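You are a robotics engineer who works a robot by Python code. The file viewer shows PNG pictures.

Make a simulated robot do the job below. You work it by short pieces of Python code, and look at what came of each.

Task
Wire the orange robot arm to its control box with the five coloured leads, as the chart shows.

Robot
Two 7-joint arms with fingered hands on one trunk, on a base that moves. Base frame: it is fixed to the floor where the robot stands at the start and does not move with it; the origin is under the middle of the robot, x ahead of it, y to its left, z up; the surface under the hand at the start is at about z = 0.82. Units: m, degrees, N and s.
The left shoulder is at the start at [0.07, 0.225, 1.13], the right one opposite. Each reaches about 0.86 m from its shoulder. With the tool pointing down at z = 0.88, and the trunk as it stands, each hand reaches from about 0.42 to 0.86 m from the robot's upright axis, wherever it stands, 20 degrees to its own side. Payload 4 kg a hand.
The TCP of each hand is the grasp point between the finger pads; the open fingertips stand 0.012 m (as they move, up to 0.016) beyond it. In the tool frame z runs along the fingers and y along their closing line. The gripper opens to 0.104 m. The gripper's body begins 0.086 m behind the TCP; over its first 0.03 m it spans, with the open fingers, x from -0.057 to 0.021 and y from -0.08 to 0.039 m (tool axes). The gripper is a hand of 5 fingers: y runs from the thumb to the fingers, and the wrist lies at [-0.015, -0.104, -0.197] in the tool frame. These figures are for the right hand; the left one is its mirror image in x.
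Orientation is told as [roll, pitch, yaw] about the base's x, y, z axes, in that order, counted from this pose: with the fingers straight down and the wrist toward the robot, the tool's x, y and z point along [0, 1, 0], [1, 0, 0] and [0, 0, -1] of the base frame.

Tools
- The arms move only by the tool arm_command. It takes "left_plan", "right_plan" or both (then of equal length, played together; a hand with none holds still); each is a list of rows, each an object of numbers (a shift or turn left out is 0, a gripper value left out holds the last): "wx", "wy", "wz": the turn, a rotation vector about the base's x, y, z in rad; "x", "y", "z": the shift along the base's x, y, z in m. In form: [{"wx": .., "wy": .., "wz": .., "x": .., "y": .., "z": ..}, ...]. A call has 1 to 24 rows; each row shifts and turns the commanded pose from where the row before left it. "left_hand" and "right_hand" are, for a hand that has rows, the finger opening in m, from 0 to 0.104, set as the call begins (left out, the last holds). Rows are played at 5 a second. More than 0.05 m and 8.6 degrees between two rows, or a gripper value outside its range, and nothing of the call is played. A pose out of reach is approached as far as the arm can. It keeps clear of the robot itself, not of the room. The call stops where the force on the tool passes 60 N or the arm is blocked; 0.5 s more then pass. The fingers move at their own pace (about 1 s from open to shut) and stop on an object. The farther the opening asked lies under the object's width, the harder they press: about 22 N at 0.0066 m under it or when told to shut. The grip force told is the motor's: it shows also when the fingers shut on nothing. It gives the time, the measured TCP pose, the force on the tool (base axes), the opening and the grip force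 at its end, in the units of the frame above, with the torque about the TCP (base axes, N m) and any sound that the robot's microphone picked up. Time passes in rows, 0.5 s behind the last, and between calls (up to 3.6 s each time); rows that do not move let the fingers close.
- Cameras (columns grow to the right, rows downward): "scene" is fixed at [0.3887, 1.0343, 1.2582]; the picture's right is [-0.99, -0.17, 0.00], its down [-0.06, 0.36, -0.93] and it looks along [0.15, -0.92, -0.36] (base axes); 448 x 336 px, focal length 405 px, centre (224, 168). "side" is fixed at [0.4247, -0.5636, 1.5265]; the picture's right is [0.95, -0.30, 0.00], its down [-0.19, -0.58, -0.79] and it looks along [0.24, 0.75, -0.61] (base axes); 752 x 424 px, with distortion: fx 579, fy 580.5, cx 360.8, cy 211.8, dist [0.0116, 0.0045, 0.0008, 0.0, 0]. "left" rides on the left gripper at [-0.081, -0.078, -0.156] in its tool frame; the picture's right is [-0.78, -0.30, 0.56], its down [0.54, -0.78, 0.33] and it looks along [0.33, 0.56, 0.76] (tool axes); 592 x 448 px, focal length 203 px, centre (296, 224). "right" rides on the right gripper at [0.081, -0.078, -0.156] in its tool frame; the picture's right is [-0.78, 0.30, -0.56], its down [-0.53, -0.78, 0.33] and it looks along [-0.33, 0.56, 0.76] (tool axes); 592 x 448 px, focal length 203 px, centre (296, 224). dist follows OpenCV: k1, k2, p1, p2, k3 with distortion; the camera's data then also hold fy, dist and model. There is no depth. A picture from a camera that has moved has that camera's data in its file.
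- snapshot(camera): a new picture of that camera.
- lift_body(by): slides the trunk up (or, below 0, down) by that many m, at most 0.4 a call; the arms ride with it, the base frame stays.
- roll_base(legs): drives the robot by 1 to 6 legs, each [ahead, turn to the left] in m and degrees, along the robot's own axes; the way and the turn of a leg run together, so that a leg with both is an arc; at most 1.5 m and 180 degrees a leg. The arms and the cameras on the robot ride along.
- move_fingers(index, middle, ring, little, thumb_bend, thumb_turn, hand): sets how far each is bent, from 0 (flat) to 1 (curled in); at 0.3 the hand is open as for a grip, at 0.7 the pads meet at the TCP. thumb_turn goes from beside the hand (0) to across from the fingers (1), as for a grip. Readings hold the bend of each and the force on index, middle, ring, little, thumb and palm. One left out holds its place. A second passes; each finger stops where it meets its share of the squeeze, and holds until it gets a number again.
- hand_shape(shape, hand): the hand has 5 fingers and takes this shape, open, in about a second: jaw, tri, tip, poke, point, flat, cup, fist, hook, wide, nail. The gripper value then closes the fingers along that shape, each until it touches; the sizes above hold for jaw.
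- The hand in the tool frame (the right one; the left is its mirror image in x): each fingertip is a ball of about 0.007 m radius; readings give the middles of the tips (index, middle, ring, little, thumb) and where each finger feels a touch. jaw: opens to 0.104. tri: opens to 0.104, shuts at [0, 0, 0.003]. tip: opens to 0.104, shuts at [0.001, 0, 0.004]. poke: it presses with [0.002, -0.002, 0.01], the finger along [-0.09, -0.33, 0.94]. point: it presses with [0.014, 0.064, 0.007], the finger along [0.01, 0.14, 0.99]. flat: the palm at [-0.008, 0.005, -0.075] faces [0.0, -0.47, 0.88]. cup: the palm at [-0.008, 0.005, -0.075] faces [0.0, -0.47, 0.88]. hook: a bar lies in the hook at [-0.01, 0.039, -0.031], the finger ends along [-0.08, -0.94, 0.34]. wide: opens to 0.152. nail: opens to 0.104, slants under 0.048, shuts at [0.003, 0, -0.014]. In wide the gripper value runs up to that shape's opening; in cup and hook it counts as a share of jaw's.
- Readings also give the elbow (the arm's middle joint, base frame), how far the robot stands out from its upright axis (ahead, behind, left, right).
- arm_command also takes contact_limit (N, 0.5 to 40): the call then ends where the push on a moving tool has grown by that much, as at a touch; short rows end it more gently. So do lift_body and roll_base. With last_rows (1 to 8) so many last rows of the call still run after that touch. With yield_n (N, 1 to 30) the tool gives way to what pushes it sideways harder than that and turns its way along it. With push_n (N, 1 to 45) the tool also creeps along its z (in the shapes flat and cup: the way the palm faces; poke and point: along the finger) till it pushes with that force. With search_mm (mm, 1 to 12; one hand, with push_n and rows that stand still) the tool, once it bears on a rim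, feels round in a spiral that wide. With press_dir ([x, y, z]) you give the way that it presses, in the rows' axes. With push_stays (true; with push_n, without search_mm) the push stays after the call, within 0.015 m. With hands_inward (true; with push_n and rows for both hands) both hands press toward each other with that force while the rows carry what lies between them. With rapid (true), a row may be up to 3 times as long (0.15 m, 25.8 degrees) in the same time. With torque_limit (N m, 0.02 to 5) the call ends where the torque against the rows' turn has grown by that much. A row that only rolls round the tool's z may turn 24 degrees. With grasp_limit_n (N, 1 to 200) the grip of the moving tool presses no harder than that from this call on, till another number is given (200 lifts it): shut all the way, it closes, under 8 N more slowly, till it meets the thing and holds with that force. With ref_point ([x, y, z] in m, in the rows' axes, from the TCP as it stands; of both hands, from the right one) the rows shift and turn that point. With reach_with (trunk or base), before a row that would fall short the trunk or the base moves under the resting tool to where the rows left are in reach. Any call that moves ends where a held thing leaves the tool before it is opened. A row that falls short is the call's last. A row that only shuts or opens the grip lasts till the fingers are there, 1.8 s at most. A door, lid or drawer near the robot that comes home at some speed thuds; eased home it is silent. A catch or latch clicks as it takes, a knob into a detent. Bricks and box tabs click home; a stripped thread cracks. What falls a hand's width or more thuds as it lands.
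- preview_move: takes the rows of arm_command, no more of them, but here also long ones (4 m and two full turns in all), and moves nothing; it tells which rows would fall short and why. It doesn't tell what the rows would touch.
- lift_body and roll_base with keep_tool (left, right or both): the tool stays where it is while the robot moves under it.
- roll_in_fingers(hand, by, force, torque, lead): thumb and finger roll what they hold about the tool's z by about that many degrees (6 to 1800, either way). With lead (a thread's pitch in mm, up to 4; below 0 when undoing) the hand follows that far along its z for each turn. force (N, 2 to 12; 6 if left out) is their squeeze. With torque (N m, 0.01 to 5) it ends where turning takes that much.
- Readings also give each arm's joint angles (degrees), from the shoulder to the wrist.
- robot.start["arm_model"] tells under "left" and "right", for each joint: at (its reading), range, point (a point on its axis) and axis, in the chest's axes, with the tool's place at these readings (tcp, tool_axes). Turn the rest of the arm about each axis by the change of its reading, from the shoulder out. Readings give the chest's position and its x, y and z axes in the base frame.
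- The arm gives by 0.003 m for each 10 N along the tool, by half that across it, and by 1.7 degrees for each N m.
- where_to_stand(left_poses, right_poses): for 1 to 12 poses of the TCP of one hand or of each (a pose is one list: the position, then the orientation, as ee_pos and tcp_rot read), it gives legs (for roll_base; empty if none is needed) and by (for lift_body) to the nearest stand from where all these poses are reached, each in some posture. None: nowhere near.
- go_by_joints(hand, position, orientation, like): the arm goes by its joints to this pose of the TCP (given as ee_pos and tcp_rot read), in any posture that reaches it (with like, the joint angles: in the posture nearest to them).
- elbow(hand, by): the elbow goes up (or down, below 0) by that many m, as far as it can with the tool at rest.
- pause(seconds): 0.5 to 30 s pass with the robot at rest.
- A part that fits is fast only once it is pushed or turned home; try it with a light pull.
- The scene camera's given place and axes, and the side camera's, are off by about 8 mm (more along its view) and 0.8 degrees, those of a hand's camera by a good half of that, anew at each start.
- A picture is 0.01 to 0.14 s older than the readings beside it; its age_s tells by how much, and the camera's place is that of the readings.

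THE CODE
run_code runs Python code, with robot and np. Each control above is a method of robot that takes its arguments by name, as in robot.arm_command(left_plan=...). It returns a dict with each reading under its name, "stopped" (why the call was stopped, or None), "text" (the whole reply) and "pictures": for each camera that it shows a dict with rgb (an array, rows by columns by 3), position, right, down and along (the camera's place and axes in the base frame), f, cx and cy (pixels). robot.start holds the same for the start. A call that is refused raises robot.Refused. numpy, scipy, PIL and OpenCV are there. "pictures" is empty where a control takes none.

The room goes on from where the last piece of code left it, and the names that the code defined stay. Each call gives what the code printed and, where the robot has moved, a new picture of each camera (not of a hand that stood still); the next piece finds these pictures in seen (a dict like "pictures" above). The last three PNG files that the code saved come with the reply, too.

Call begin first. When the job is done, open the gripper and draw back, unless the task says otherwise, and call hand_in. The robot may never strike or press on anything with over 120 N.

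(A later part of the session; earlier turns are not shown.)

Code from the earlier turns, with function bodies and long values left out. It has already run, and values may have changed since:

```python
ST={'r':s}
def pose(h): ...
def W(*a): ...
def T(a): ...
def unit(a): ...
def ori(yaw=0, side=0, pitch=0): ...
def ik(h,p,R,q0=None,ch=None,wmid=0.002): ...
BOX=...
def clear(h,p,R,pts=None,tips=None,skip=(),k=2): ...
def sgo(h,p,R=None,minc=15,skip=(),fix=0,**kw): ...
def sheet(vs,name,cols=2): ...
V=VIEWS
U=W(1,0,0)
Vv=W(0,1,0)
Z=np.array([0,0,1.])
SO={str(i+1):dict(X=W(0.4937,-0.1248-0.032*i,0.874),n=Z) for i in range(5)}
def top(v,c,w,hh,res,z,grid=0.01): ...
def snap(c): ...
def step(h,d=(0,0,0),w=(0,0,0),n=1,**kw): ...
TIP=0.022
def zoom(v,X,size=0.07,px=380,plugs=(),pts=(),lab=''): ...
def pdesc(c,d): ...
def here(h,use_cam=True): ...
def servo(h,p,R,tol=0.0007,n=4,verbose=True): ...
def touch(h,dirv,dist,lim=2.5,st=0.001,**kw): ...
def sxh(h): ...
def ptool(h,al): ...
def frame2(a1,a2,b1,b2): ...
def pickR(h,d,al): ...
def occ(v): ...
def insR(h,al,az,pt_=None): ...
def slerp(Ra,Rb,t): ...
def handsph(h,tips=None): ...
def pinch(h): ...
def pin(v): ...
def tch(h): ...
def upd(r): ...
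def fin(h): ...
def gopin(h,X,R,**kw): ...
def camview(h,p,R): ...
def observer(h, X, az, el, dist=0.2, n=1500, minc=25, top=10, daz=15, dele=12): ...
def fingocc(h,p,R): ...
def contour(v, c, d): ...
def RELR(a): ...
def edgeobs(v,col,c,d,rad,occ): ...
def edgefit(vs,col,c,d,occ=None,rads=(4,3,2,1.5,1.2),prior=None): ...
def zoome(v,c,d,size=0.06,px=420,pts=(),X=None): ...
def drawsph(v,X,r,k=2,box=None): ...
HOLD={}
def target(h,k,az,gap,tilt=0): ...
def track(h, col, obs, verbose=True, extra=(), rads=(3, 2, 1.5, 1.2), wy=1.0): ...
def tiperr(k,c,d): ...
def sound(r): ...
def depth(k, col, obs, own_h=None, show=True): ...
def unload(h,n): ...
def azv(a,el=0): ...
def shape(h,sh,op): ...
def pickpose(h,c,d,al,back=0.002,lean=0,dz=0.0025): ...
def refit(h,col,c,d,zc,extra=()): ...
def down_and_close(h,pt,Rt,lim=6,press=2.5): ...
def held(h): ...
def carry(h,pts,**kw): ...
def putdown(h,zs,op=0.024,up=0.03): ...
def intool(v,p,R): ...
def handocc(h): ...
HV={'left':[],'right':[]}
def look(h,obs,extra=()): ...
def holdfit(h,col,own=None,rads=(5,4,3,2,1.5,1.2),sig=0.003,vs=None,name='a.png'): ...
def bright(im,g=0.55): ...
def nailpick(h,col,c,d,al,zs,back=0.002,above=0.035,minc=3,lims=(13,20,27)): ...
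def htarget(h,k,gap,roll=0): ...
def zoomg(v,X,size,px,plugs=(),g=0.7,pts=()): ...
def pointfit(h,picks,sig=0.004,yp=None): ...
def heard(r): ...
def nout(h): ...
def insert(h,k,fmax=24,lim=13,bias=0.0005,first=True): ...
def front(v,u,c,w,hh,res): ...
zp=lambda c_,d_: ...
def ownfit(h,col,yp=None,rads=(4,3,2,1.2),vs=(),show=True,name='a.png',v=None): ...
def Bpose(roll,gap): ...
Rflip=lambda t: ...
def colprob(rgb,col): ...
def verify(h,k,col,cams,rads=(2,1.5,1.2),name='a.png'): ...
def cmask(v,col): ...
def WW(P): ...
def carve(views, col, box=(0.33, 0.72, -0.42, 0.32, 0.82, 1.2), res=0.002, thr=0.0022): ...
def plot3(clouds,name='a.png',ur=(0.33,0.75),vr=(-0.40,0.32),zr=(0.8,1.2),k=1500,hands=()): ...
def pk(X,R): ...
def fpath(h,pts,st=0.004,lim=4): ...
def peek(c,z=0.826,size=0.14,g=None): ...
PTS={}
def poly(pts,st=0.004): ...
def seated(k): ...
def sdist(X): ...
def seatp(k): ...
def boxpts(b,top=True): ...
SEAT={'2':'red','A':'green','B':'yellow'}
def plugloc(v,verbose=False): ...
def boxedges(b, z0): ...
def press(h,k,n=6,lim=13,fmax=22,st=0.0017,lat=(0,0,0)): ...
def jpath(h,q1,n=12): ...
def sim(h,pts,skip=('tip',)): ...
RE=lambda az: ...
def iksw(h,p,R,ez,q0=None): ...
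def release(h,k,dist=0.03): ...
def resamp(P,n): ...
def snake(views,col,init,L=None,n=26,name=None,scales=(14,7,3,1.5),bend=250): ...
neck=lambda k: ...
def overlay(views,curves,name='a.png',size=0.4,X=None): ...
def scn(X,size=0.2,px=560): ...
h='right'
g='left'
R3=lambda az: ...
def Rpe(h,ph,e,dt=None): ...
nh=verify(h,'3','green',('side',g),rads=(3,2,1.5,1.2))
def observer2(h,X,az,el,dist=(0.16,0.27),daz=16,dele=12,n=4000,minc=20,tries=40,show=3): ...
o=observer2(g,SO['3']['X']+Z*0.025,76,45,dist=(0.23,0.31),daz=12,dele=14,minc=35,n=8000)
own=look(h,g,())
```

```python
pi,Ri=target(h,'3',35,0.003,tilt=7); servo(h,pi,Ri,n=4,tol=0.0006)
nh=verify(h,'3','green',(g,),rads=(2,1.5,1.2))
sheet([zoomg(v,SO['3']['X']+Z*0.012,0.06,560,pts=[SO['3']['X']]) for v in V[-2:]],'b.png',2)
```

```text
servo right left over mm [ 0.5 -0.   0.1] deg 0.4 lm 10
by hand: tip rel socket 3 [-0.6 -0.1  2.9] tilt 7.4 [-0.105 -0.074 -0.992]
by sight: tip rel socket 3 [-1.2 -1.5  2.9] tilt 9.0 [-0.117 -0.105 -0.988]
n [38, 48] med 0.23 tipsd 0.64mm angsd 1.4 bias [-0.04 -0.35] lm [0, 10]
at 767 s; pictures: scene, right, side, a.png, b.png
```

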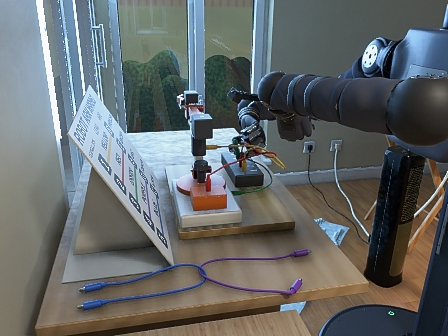

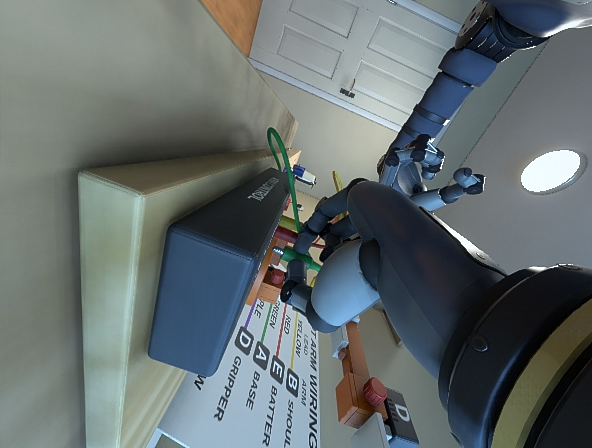

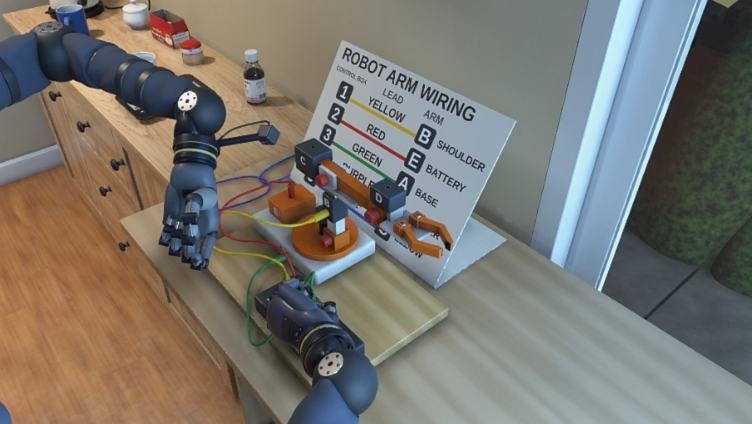

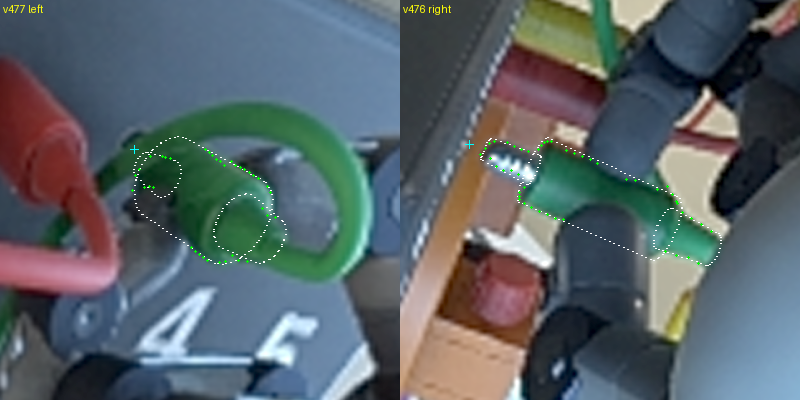

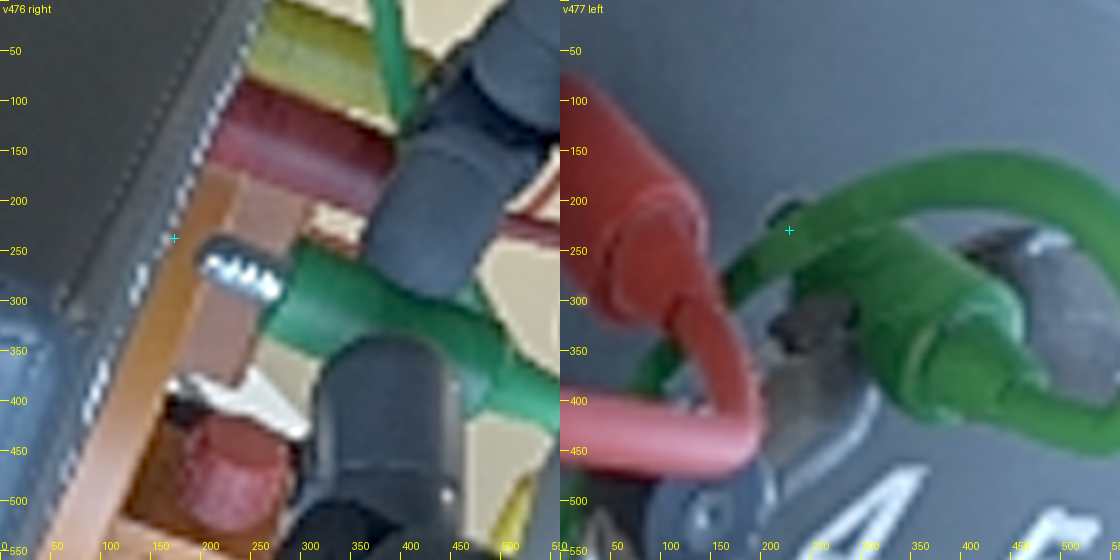

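```python
HOLD[h]=nh
pi,Ri=target(h,'3',35,0.002,tilt=9); pi=pi+U*0.0002; p,R=here(h); step(h,SO['3']['X']+Z*0.0025+U*0.0003-(p+R@(nh[0]+nh[1]*TIP)),n=2)
p,R=here(h); tiperr('3',p+R@nh[0],R@nh[1])
r=step(h,-Z*0.0055,n=10,contact_limit=2.5,grasp_limit_n=13); fin(h)
nh2=verify(h,'3','green',(g,),rads=(2,1.5,1.2))
sheet([zoomg(v,SO['3']['X']+Z*0.012,0.06,560,pts=[SO['3']['X']]) for v in V[-2:]],'b.png',2)
```

```text
tip rel socket 3 [-0.5 -0.3  2.4] tilt 9.0 [-0.118 -0.102 -0.988]
t 770.0 right open 0.0031 grip 6.0 ff [7.6, 0.0, 0.0, 0.0, 6.8, 0.1] tips [[4.4, 8.0, -13.9], [2.3, -13.6, -15.1]] F [-1.5 -0.9 -0.6] touch [[1.7, 3.4, -9.6], None, None, None, [0.5, -6.6, -10.6]]
by hand: tip rel socket 3 [ 0.3 -0.6 -1.8] tilt 9.0 [-0.118 -0.103 -0.988]
by sight: tip rel socket 3 [-0.2  0.2 -1. ] tilt 10.9 [-0.165 -0.092 -0.982]
n [36, 49] med 0.17 tipsd 0.39mm angsd 0.9 bias [-0.08 -0.27] lm [0, 9]
at 770 s; pictures: scene, right, side, a.png, b.png
```

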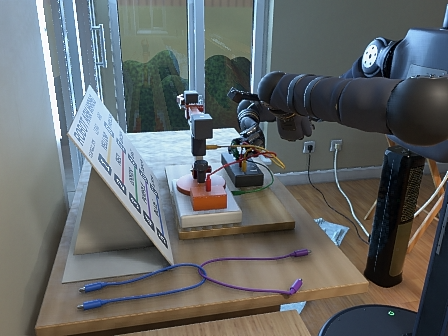

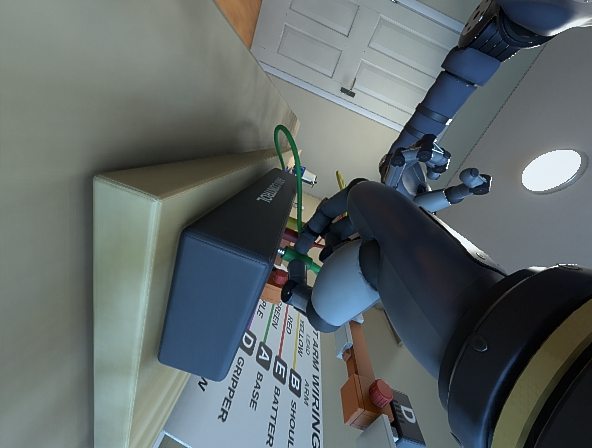

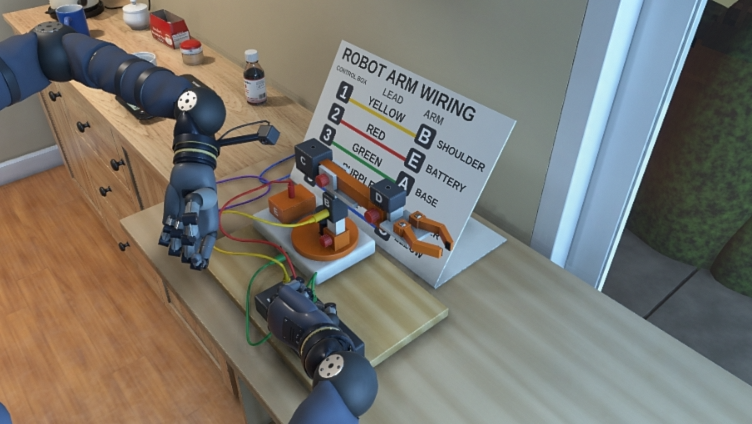

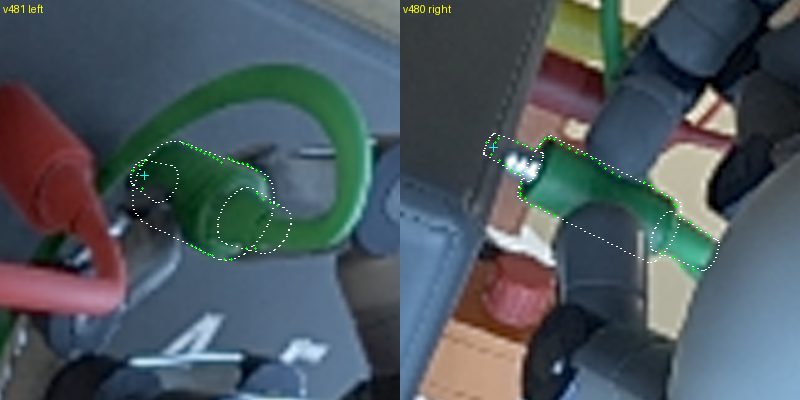

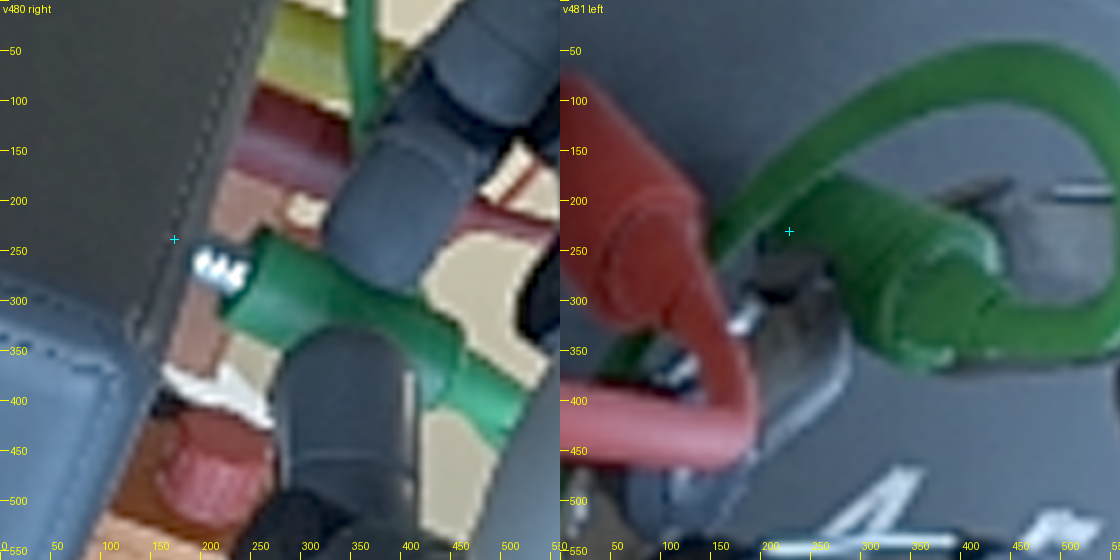

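```python
HOLD[h]=nh2
r=step(h,-Z*0.0012-U*0.0008-Vv*0.0004,n=3,grasp_limit_n=12); fin(h)
r=step(h,-Z*0.0008-U*0.0016-Vv*0.001,n=3,grasp_limit_n=12); fin(h)
ct,dt=HOLD[h]; HOLD[h]=(ct,unit(dt+np.array([0,0,0.08])))
nh2=verify(h,'3','green',(g,),rads=(3,2,1.5,1.2))
```

```text
t 771.1 right open 0.0024 grip 11.8 ff [16.0, 0.0, 0.1, 0.0, 10.1, 0.0] tips [[8.4, 7.6, -11.8], [2.5, -11.4, -14.9]] F [-1.1  5.5  2.8] touch [[10.9, 2.5, -7.9], None, None, None, [5.9, -6.5, -8.8]]
t 772.1 right open 0.0027 grip 5.3 ff [6.9, 0.0, 0.0, 0.0, 7.3, 0.0] tips [[3.7, 7.2, -13.1], [0.8, -12.7, -14.1]] F [ 0.7 -0.3  1.3] touch [[1.8, 1.5, -9.6], None, None, None, [0.8, -8.3, -10.7]]
by hand: tip rel socket 3 [-0.6  0.9 -3.4] tilt 6.4 [-0.1   -0.047 -0.994]
by sight: tip rel socket 3 [ 0.7  1.3 -1.5] tilt 7.3 [-0.095 -0.085 -0.992]
n [39, 37] med 0.15 tipsd 0.77mm angsd 1.4 bias [-0.11 -0.13] lm [0, 8]
at 772 s; pictures: scene, side, a.png
```

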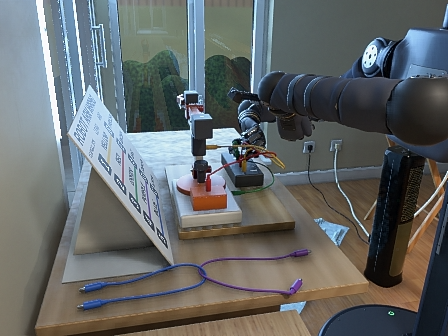

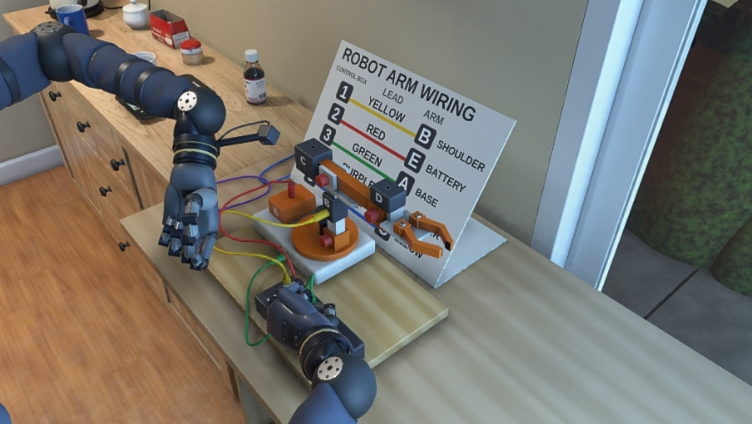

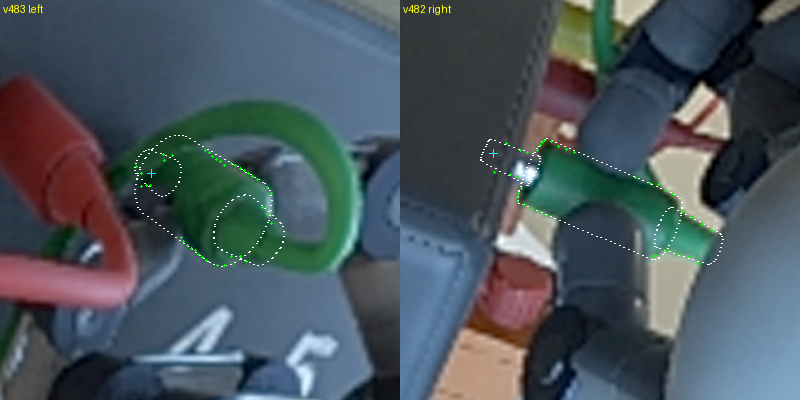

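```python
HOLD[h]=nh2
r=step(h,-Z*0.001-U*0.001-Vv*0.0009,n=3,grasp_limit_n=12); fin(h)
r=step(h,-Z*0.0015-U*0.0003-Vv*0.0003,n=3,grasp_limit_n=12); fin(h)
ct,dt=HOLD[h]; HOLD[h]=(ct,unit(dt+np.array([0,0,0.06])))
nh2=verify(h,'3','green',(g,),rads=(3,2,1.5,1.2))
```

```text
t 773.1 right open 0.002 grip 11.9 ff [11.6, 0.0, 0.1, 0.0, 13.4, 0.0] tips [[4.5, 7.2, -12.0], [0.8, -12.7, -14.1]] F [ 1.2 -0.7  2.3] touch [[1.6, 2.4, -8.8], None, None, None, [1.6, -7.8, -10.0]]
t 773.9 right open 0.002 grip 11.9 ff [11.7, 0.0, 0.0, 0.1, 14.1, 0.0] tips [[4.5, 7.2, -12.0], [0.8, -12.7, -14.1]] F [ 2.5 -0.7  4.7] touch [[1.0, 2.5, -8.8], None, None, None, [3.0, -8.2, -10.4]]
by hand: tip rel socket 3 [ 0.5  0.9 -2.8] tilt 4.0 [-0.047 -0.051 -0.998]
by sight: tip rel socket 3 [ 0.5 -0.1 -2.3] tilt 6.6 [-0.052 -0.102 -0.993]
n [34, 30] med 0.11 tipsd 0.39mm angsd 0.9 bias [-0.11 -0.23] lm [0, 7]
at 774 s; pictures: scene, side, a.png
```

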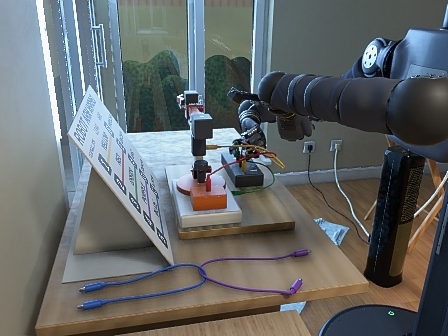

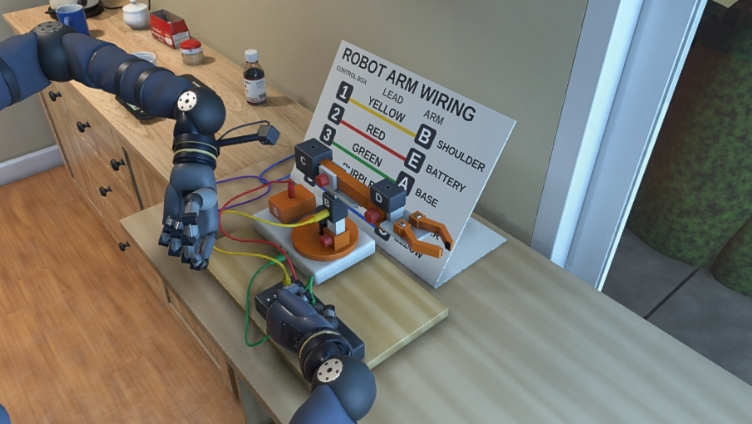

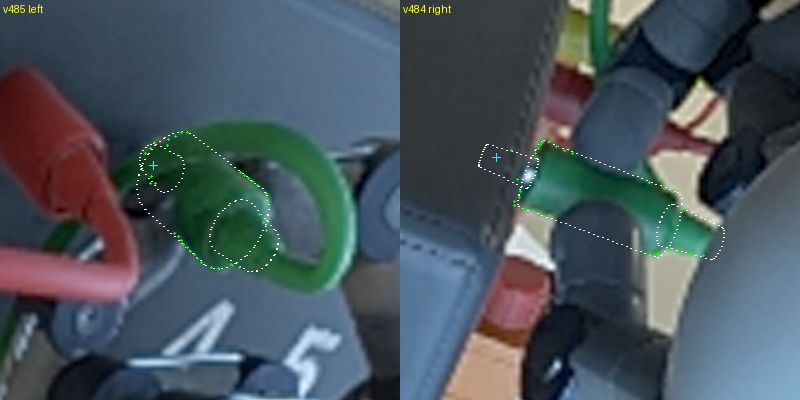

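```python
HOLD[h]=nh2
print(press(h,'3',n=6,lim=12,lat=-Vv*0.00015+U*0.0001))
```

```text
F [ 0.9 -0.6  5.7] grip 12.2 [[1.1, 2.1, -9.0], [2.0, -8.4, -9.7]] []
F [ 1.9 -1.   6.9] grip 12.3 [[1.1, 3.7, -9.6], [1.7, -8.3, -9.8]] []
F [ 1.5 -1.3  8.5] grip 12.3 [[2.2, 2.4, -9.8], [2.2, -7.0, -10.2]] []
F [-0.6  0.1 10.2] grip 11.8 [[2.2, 2.8, -9.7], [1.9, -6.8, -9.7]] []
F [-0.1 -0.4  7.7] grip 12.4 [[2.3, 3.3, -9.8], [0.7, -6.6, -11.3]] ['heard: snap']
F [ 0.3 -0.3  9.1] grip 11.7 [[2.0, 2.7, -10.2], [1.7, -6.8, -10.9]] []
True
at 779 s; pictures: scene, right, side, b.png
```

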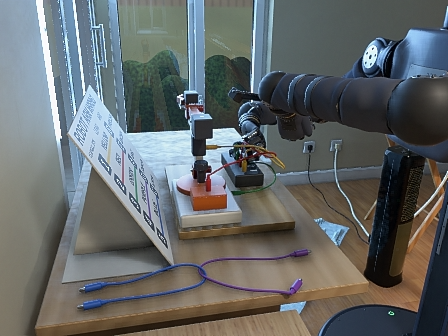

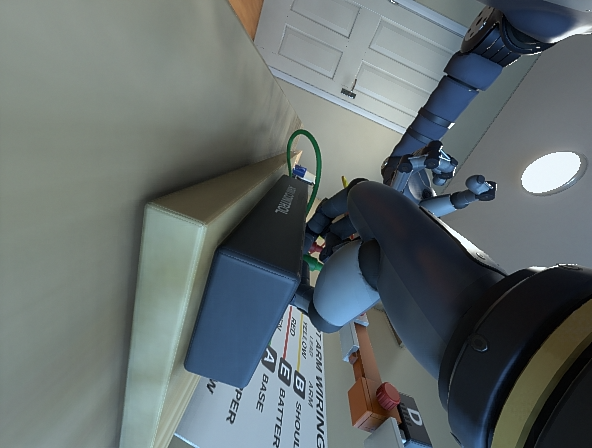

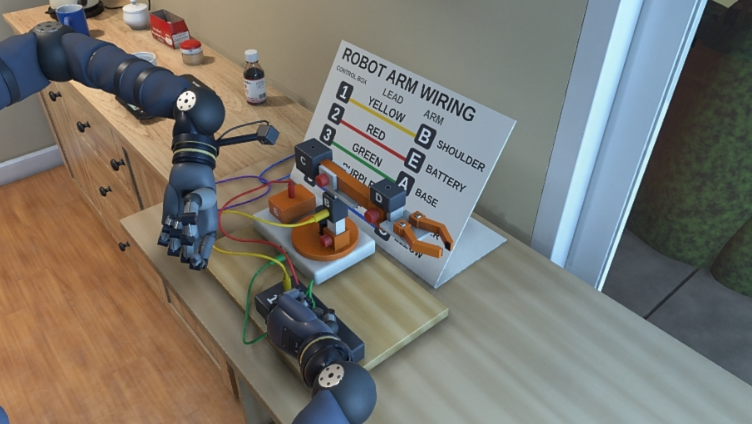

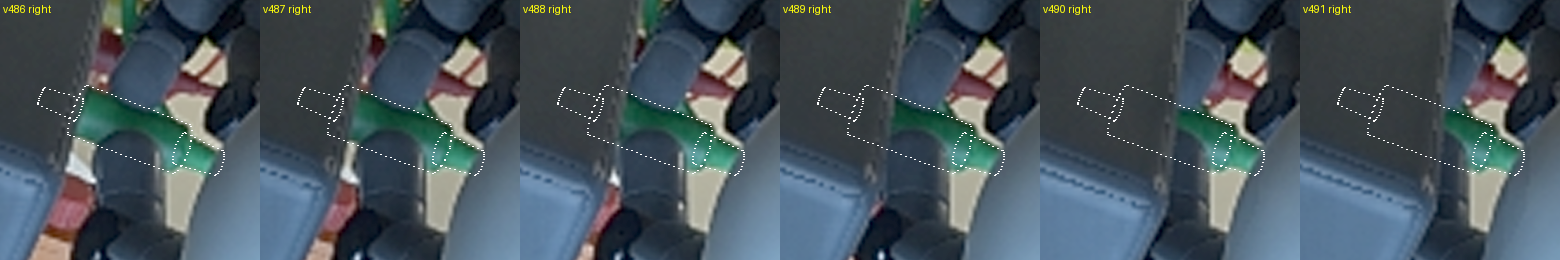

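```python
release(h,'3',0.022); seated('3'); SEAT['3']='green'
sgo(h,pose(h)[0]-Vv*0.09+Z*0.035,None,minc=3,step=0.015,skip=('tip',))
vv=[snap('side'),snap(g),snap(h)]
sheet([zoomg(v,seatp('3')[0],0.12,500,[seatp('3'),seatp('2'),seatp('1')]) for v in vv],'a.png',3)
```

```text
t 782.6 right open 0.0018 grip 11.8 ff [14.2, 0.1, 0.0, 0.0, 12.7, 0.1] tips [[4.1, 7.5, -11.3], [0.9, -11.8, -14.8]] F [-1.  -0.3  1.9] touch [[0.1, 3.1, -9.5], None, None, None, [-0.6, -6.7, -10.2]]
back [-0.8104 -0.5859  0.    ]
t 785.5 right open 0.0223 grip 0.2 ff [0.1, 0.0, 0.0, 0.0, 0.1, 0.0] tips [[2.3, 18.1, -14.6], [2.5, -19.0, -14.4]] F [0.1 0.3 0.5] touch None
right T [ 0.4833 -0.2845  0.9224] err [-0.8  0.6 -0.5] 0.1deg F [ 0.1 -0.5 -0.6] open 0.0223 grip 0.1 q [   0   61    1  103  132  -66 -152] [(15, 'cbox', 'index'), (27, 'table', 'cam'), np.float64(0.17)]
at 787 s; pictures: scene, right, side, a.png
```

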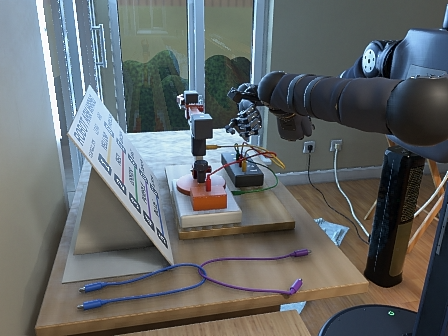

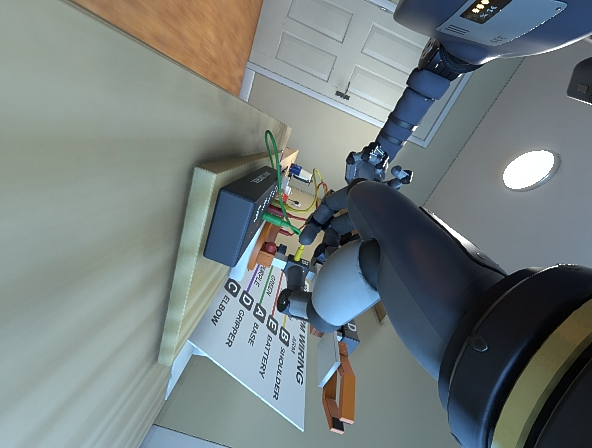

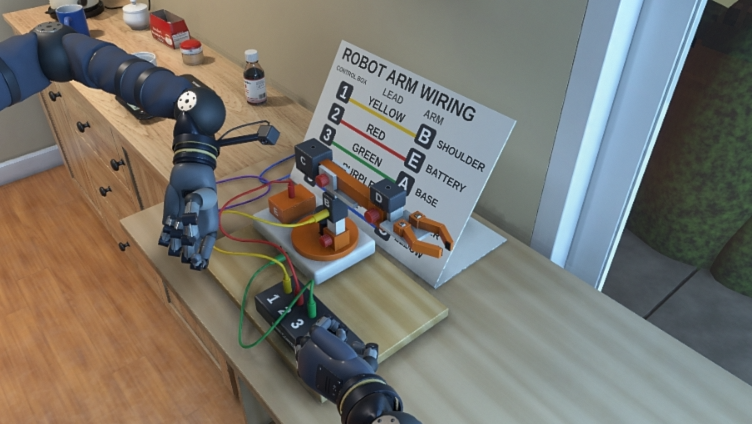

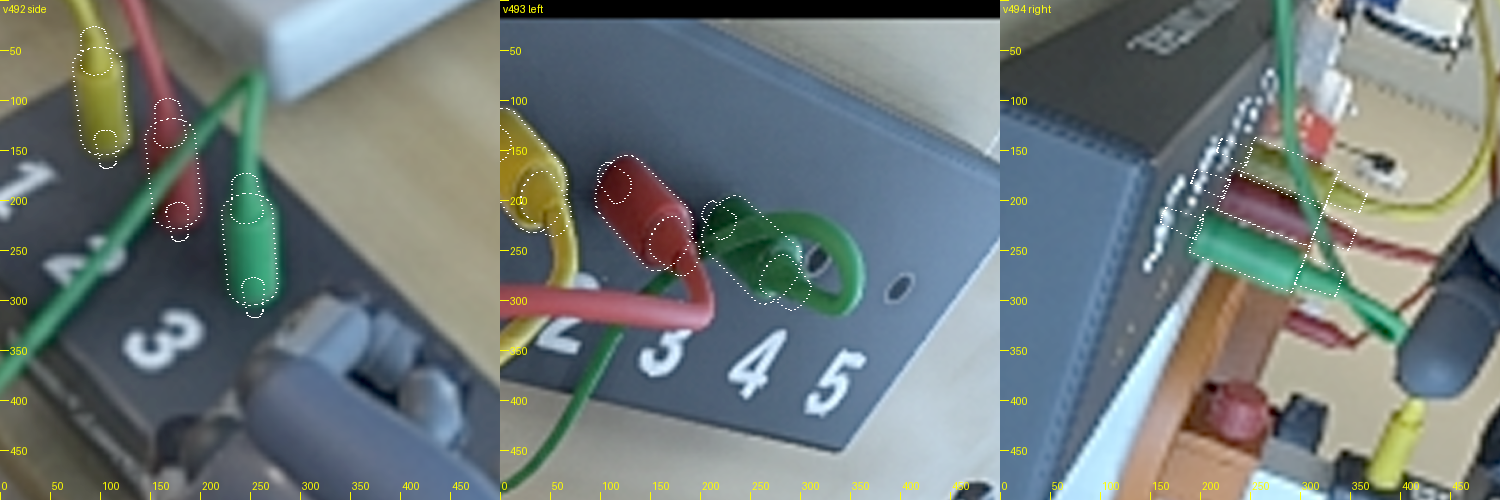

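```python
PTS['grnc']=(poly([(0.494,-0.189,0.91),(0.498,-0.195,0.935),(0.505,-0.185,0.935),(0.49,-0.172,0.91),(0.44,-0.17,0.885),(0.39,-0.155,0.87),(0.40,-0.10,0.86),(0.46,-0.055,0.857),(0.513,-0.039,0.855)]),0.004)
sgo('left',W(0.46,0.10,1.08),ori(-40,-15,0),minc=12,step=0.025)
sgo('right',W(0.48,-0.40,1.02),Rpe('right',200,45),minc=12,step=0.025)
h='left'; g='right'
sgo(h,W(0.62,0.30,0.93),ori(-35,-15,-10),minc=12)
a=snap(h); print(a['nlm'])
sheet([bright(top(a,(0.66,0.215),0.12,0.12,0.0002,0.823),0.7),bright(top(a,(0.63,0.2),0.25,0.5,0.00083,0.823,0.05),0.7)],'a.png',2)
```

```text
left T [0.4594 0.0992 1.0789] err [-0.6 -0.8 -1.1] 0.2deg F [-0.3  0.4  0.3] open 0.0226 grip 0.1 q [103  54 -82 116 102 -64  30] [(39, 'redc', 'c_mid'), (39, 'yelc', 'c_mid'), np.float64(0.17)]
right T [ 0.4834 -0.3997  1.0209] err [3.4 0.3 0.9] 0.3deg F [ 0.   0.6 -0.4] open 0.0223 grip 0.1 q [  40   75  -17   91  122  -90 -101] [(63, 'cbox', 'index'), (90, 'grnc', 'index'), np.float64(0.17)]
left T [0.6187 0.3009 0.9278] err [-1.3  0.9 -2.2] 0.3deg F [-0.1 -0.8 -0.2] open 0.0226 grip 0.2 q [ 77  61 -78  79 116 -51 -26] [(105, 'counter', 'tip_thumb'), (118, 'bottle', 'c_little'), np.float64(1.0)]
19
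at 795 s; pictures: scene, right, left, side, a.png
```

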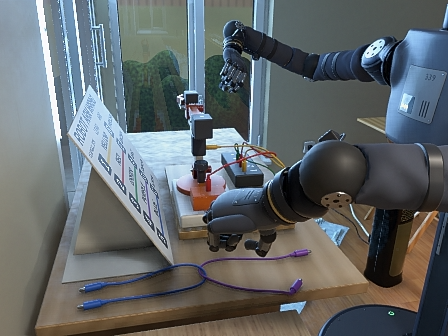

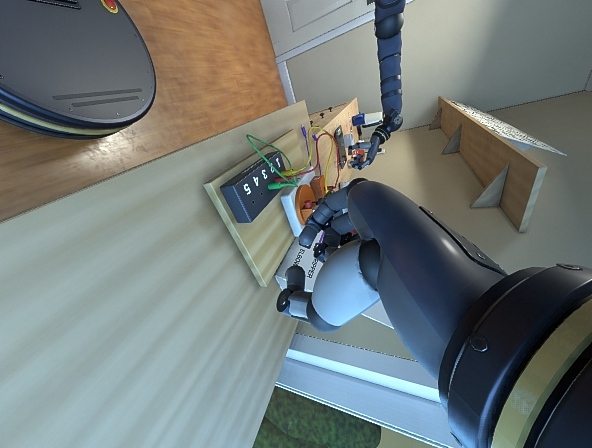

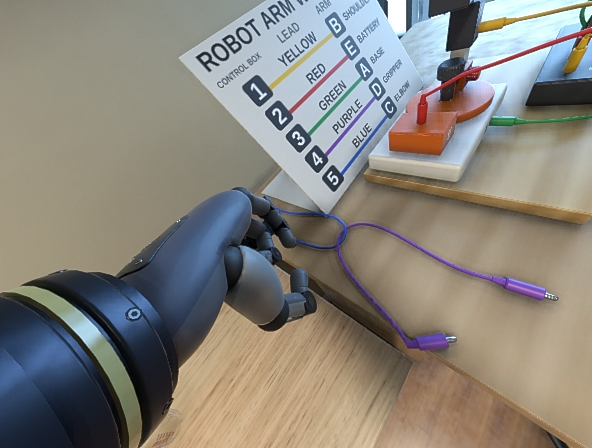

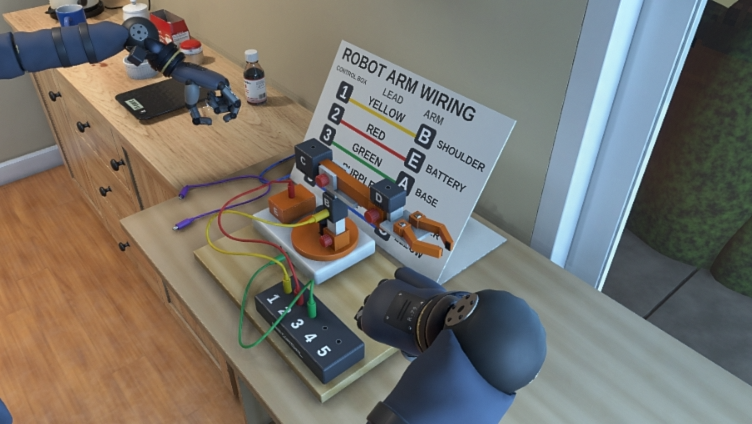

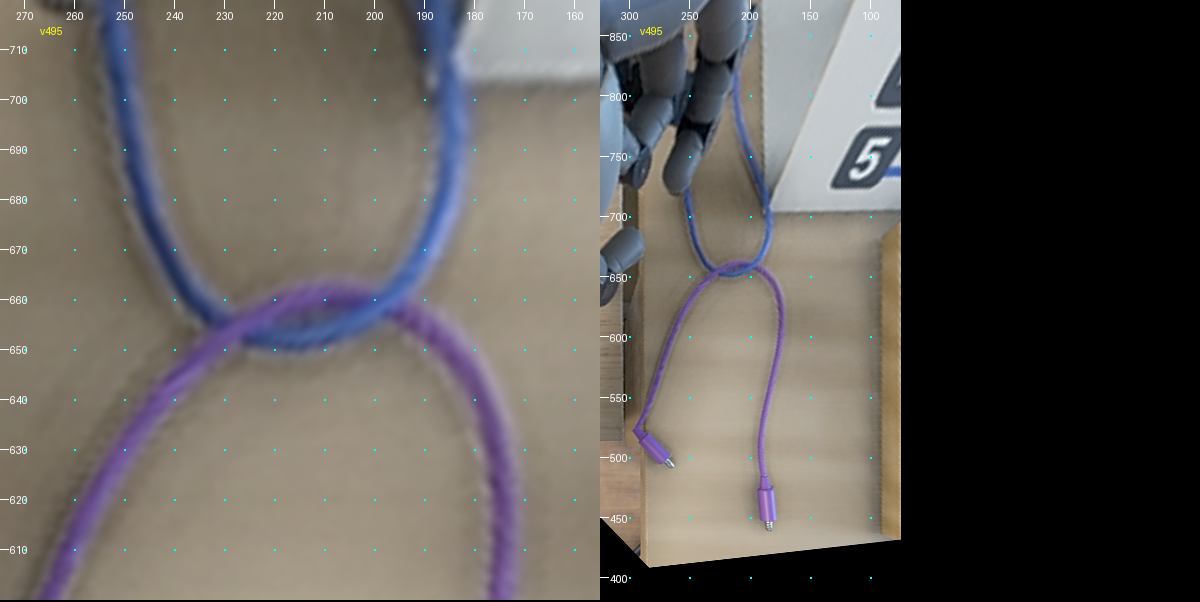

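```python
t_=top(a,(0.56,0.25),0.14,0.18,0.0003,0.822); t_.save('b.png')
upd(robot.hand_shape(shape='poke',hand=h)); upd(robot.pause(seconds=0.6)); upd(robot.pause(seconds=0.5)); PK=np.array(ST['r'][h+'_fingertips'][0]); print(PK)
Rp=ori(-30,0,-8)
sgo(h,pk(W(0.585,0.283,0.87),Rp),Rp,minc=0,skip=('tip',))
servo(h,pk(W(0.585,0.283,0.845),Rp),Rp)
a=snap(h); sheet([zoom(a,W(0.56,0.27,0.826),0.16,560),scn(W(0.56,0.27,0.84),0.18)],'a.png',2)
```

```text
[-0.0026  0.0012  0.0036]
left T [0.5872 0.2862 0.8773] err [2.3 0.1 3.9] 0.4deg F [ 0.5 -0.4 -0.3] open 0.0 grip 0.0 q [ 80  67 -90 101  79 -36   8] [(50, 'counter', 'mid'), (58, 'table', 'mid'), np.float64(1.0)]
servo left left over mm [ 0.1 -0.1 -0.3] deg 0.2 lm 6
at 800 s; pictures: scene, left, side, b.png, a.png
```

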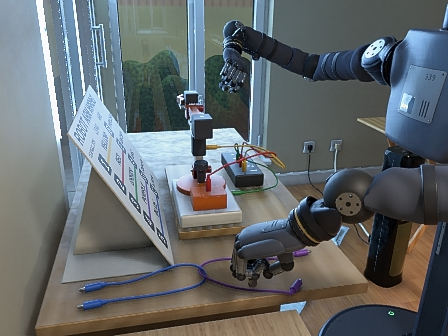

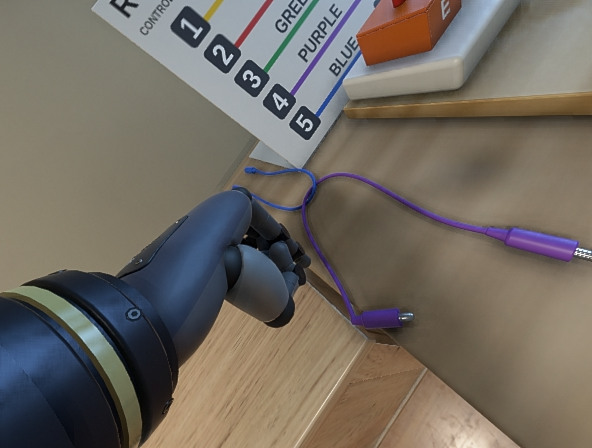

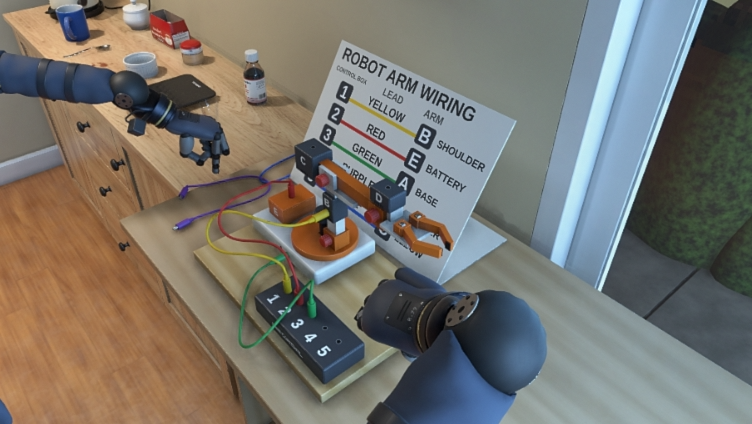

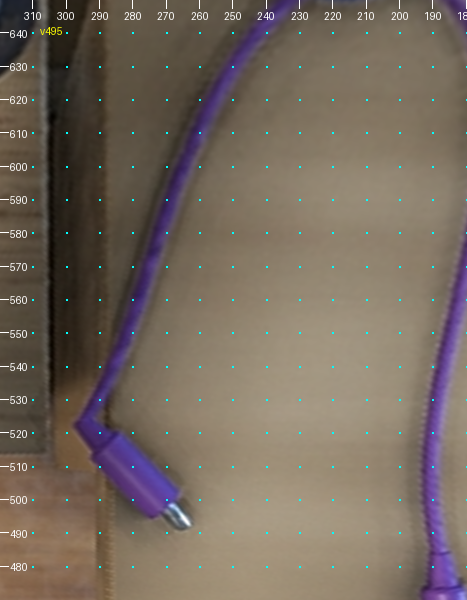

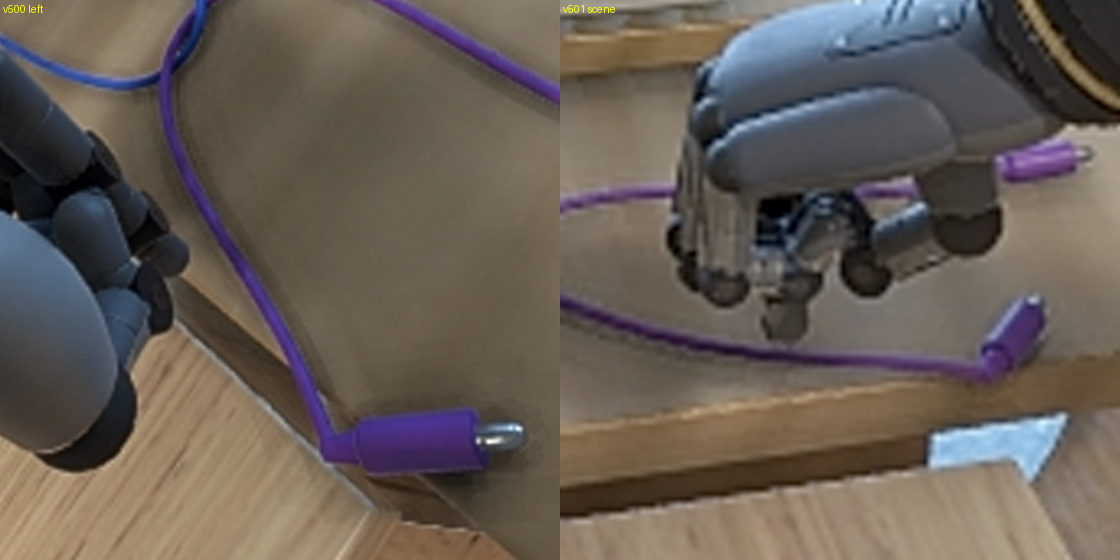

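```python
fpath(h,[W(0.568,0.2875,0.836),W(0.568,0.287,0.828)],st=0.002,lim=2.5)
fpath(h,[W(0.566,0.27,0.828),W(0.562,0.252,0.828)],lim=3)
fpath(h,[W(0.563,0.257,0.831),W(0.563,0.26,0.87)],lim=3)
a=snap(h); bright(top(a,(0.54,0.23),0.16,0.24,0.0003,0.824),0.8).save('a.png')
```

```text
finger [0.5684 0.2875 0.8299] F [0.1 0.2 0.3] [0.1, 0.0, 0.0, 0.0, 0.1, 0.0]
finger [0.5618 0.2518 0.8284] F [-0.8 -0.  -0.3] [0.0, 0.0, 0.1, 0.1, 0.0, 0.0]
finger [0.5632 0.2595 0.8688] F [ 0.3 -0.2 -0.1] [0.1, 0.1, 0.0, 0.0, 0.0, 0.0]
at 809 s; pictures: scene, left, side, a.png
```

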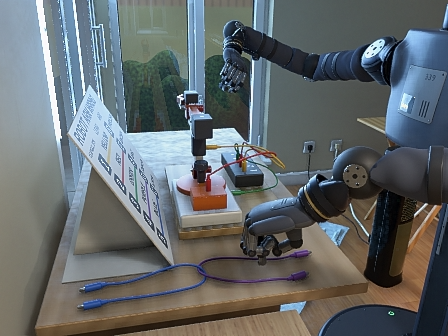

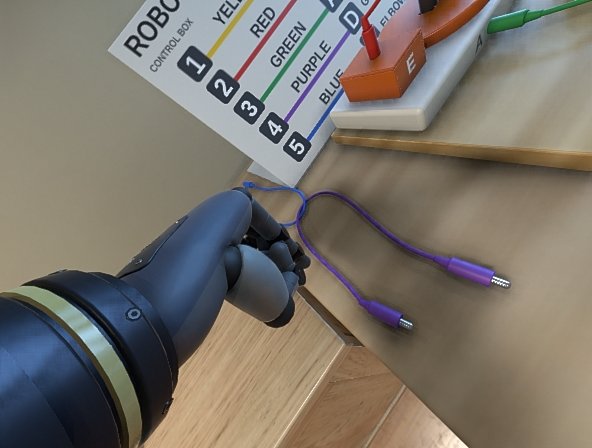

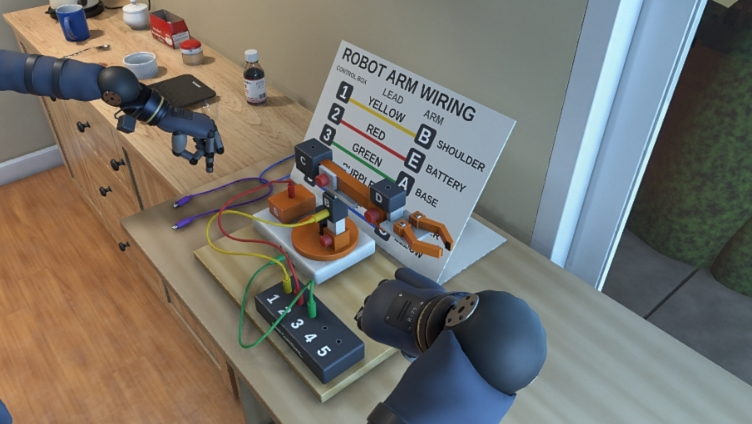

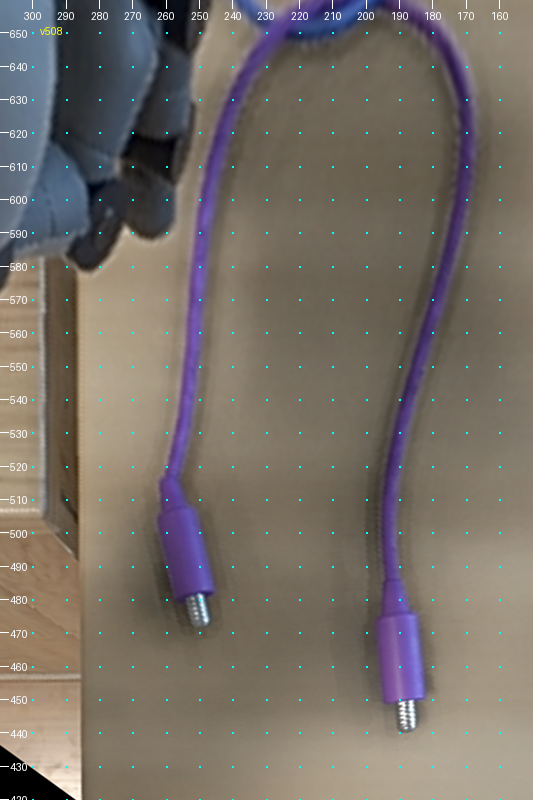

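```python
BOX['counter'][0]=0.503
c,d,info=edgefit([a,snap('side')],'purple',W(0.494,0.254,0.826),azv(194,0),prior=lambda c_,d_:np.r_[(c_[2]-0.826)/0.0005,d_[2]/0.03]); print(pdesc(c,d),info)
al=64; pt,Rt=pickpose(h,c,d,al)
sgo(h,pt+Z*0.09,Rt,minc=5,skip=('tip',)); shape(h,'nail',0.022)
q,e,mg,pts=ik(h,pt,Rt); print(q.round(0),round(mg),clear(h,pt,Rt,pts,skip=('tip',),k=4))
nailpick(h,'purple',c,d,al,0.82,above=0.03,lims=(10,14))
```

```text
c [0.493  0.2543 0.8266] d [-0.977 -0.215 -0.001] az -167.6 el -0.0 n [65, 65] med 0.12 tipsd 0.31mm angsd 0.5 bias [ 0.07 -0.52]
left T [0.4987 0.2545 0.9228] err [ 2.2 -0.5  0.6] 0.5deg F [-0.5  0.3  0.2] open 0.0 grip 0.1 q [ 83  54 -85  77 130 -85 -49] [(61, 'counter', 'thumb'), (64, 'table', 'mid'), np.float64(0.17)]
[ 63.  50. -69.  73. 118. -85. -53.] 30 [(16, 'counter', 'thumb'), (23, 'table', 'index'), (117, 'board', 'index'), (128, 'base', 'index')]
left T [0.4887 0.2547 0.8438] err [-2.4  1.6 -1. ] 0.4deg F [-0.1 -0.2  0.3] open 0.0218 grip 0.0 q [ 74  53 -85  76 128 -79 -54] [(30, 'counter', 'thumb'), (35, 'table', 'index'), np.float64(1.0)]
left T [0.4907 0.2521 0.8324] err [-0.4 -1.   1.6] 0.2deg F [-0.2 -0.7  0.9] open 0.0218 grip 0.0 q [ 72  52 -85  74 127 -79 -56] [(17, 'counter', 'thumb'), (21, 'table', 'index'), np.float64(1.0)]
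refit c [0.4929 0.2543 0.8253] d [-0.972 -0.232  0.031] az -166.6 el 1.8 moved [-0.1  0.  -1.3] n [50, 46] med 0.20 tipsd 0.42mm angsd 1.1 bias [-0.13  0.05] lm 10
servo left left over mm [0.1 0.1 2.1] deg 0.2 lm 9
STOPPED: stopped in row 9 (left hand): the force on the tool changed by as much as was asked; the commanded pose now lies on the row's line, as far along as th
t 819.7 left open 0.0221 grip 0.1 ff [0.0, 0.0, 0.0, 0.0, 1.5, 0.0] tips [[-3.2, 18.0, -14.0], [-2.3, -19.5, -14.5]] F [-0.2 -1.4  1.5] touch [None, None, None, None, [1.3, -20.5, -6.3]]
pinch z over target mm [ 1.2 -1.   1.1]
t 821.8 left open 0.0062 grip 6.0 ff [5.5, 0.0, 0.0, 0.0, 6.8, 0.1] tips [[-4.4, 9.7, -14.1], [-3.9, -13.2, -14.9]] F [-0.4 -0.5  3.2] touch [[-3.8, 4.0, -13.8], None, None, None, [-2.4, -8.2, -12.8]]
t 822.9 left open 0.0056 grip 6.0 ff [4.5, 0.0, 0.1, 0.0, 4.4, 0.0] tips [[-4.4, 9.7, -14.1], [-1.4, -13.0, -14.5]] F [ 1.   0.1 -0.3] touch [[-4.0, 3.8, -13.3], None, None, None, [-3.1, -6.7, -12.4]]
t 824.2 left open 0.0051 grip 13.7 ff [11.3, 0.0, 0.0, 0.0, 10.4, 0.1] tips [[-3.4, 7.1, -14.2], [-2.9, -11.7, -15.1]] F [-0.   1.  -0.2] touch [[-4.2, 4.1, -11.5], None, None, None, [-2.5, -7.8, -12.8]]
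hold [ -3.2  -1.9 -11.1] [-0.914  0.001  0.406]
at 824 s; pictures: scene, left, side, a.png
```

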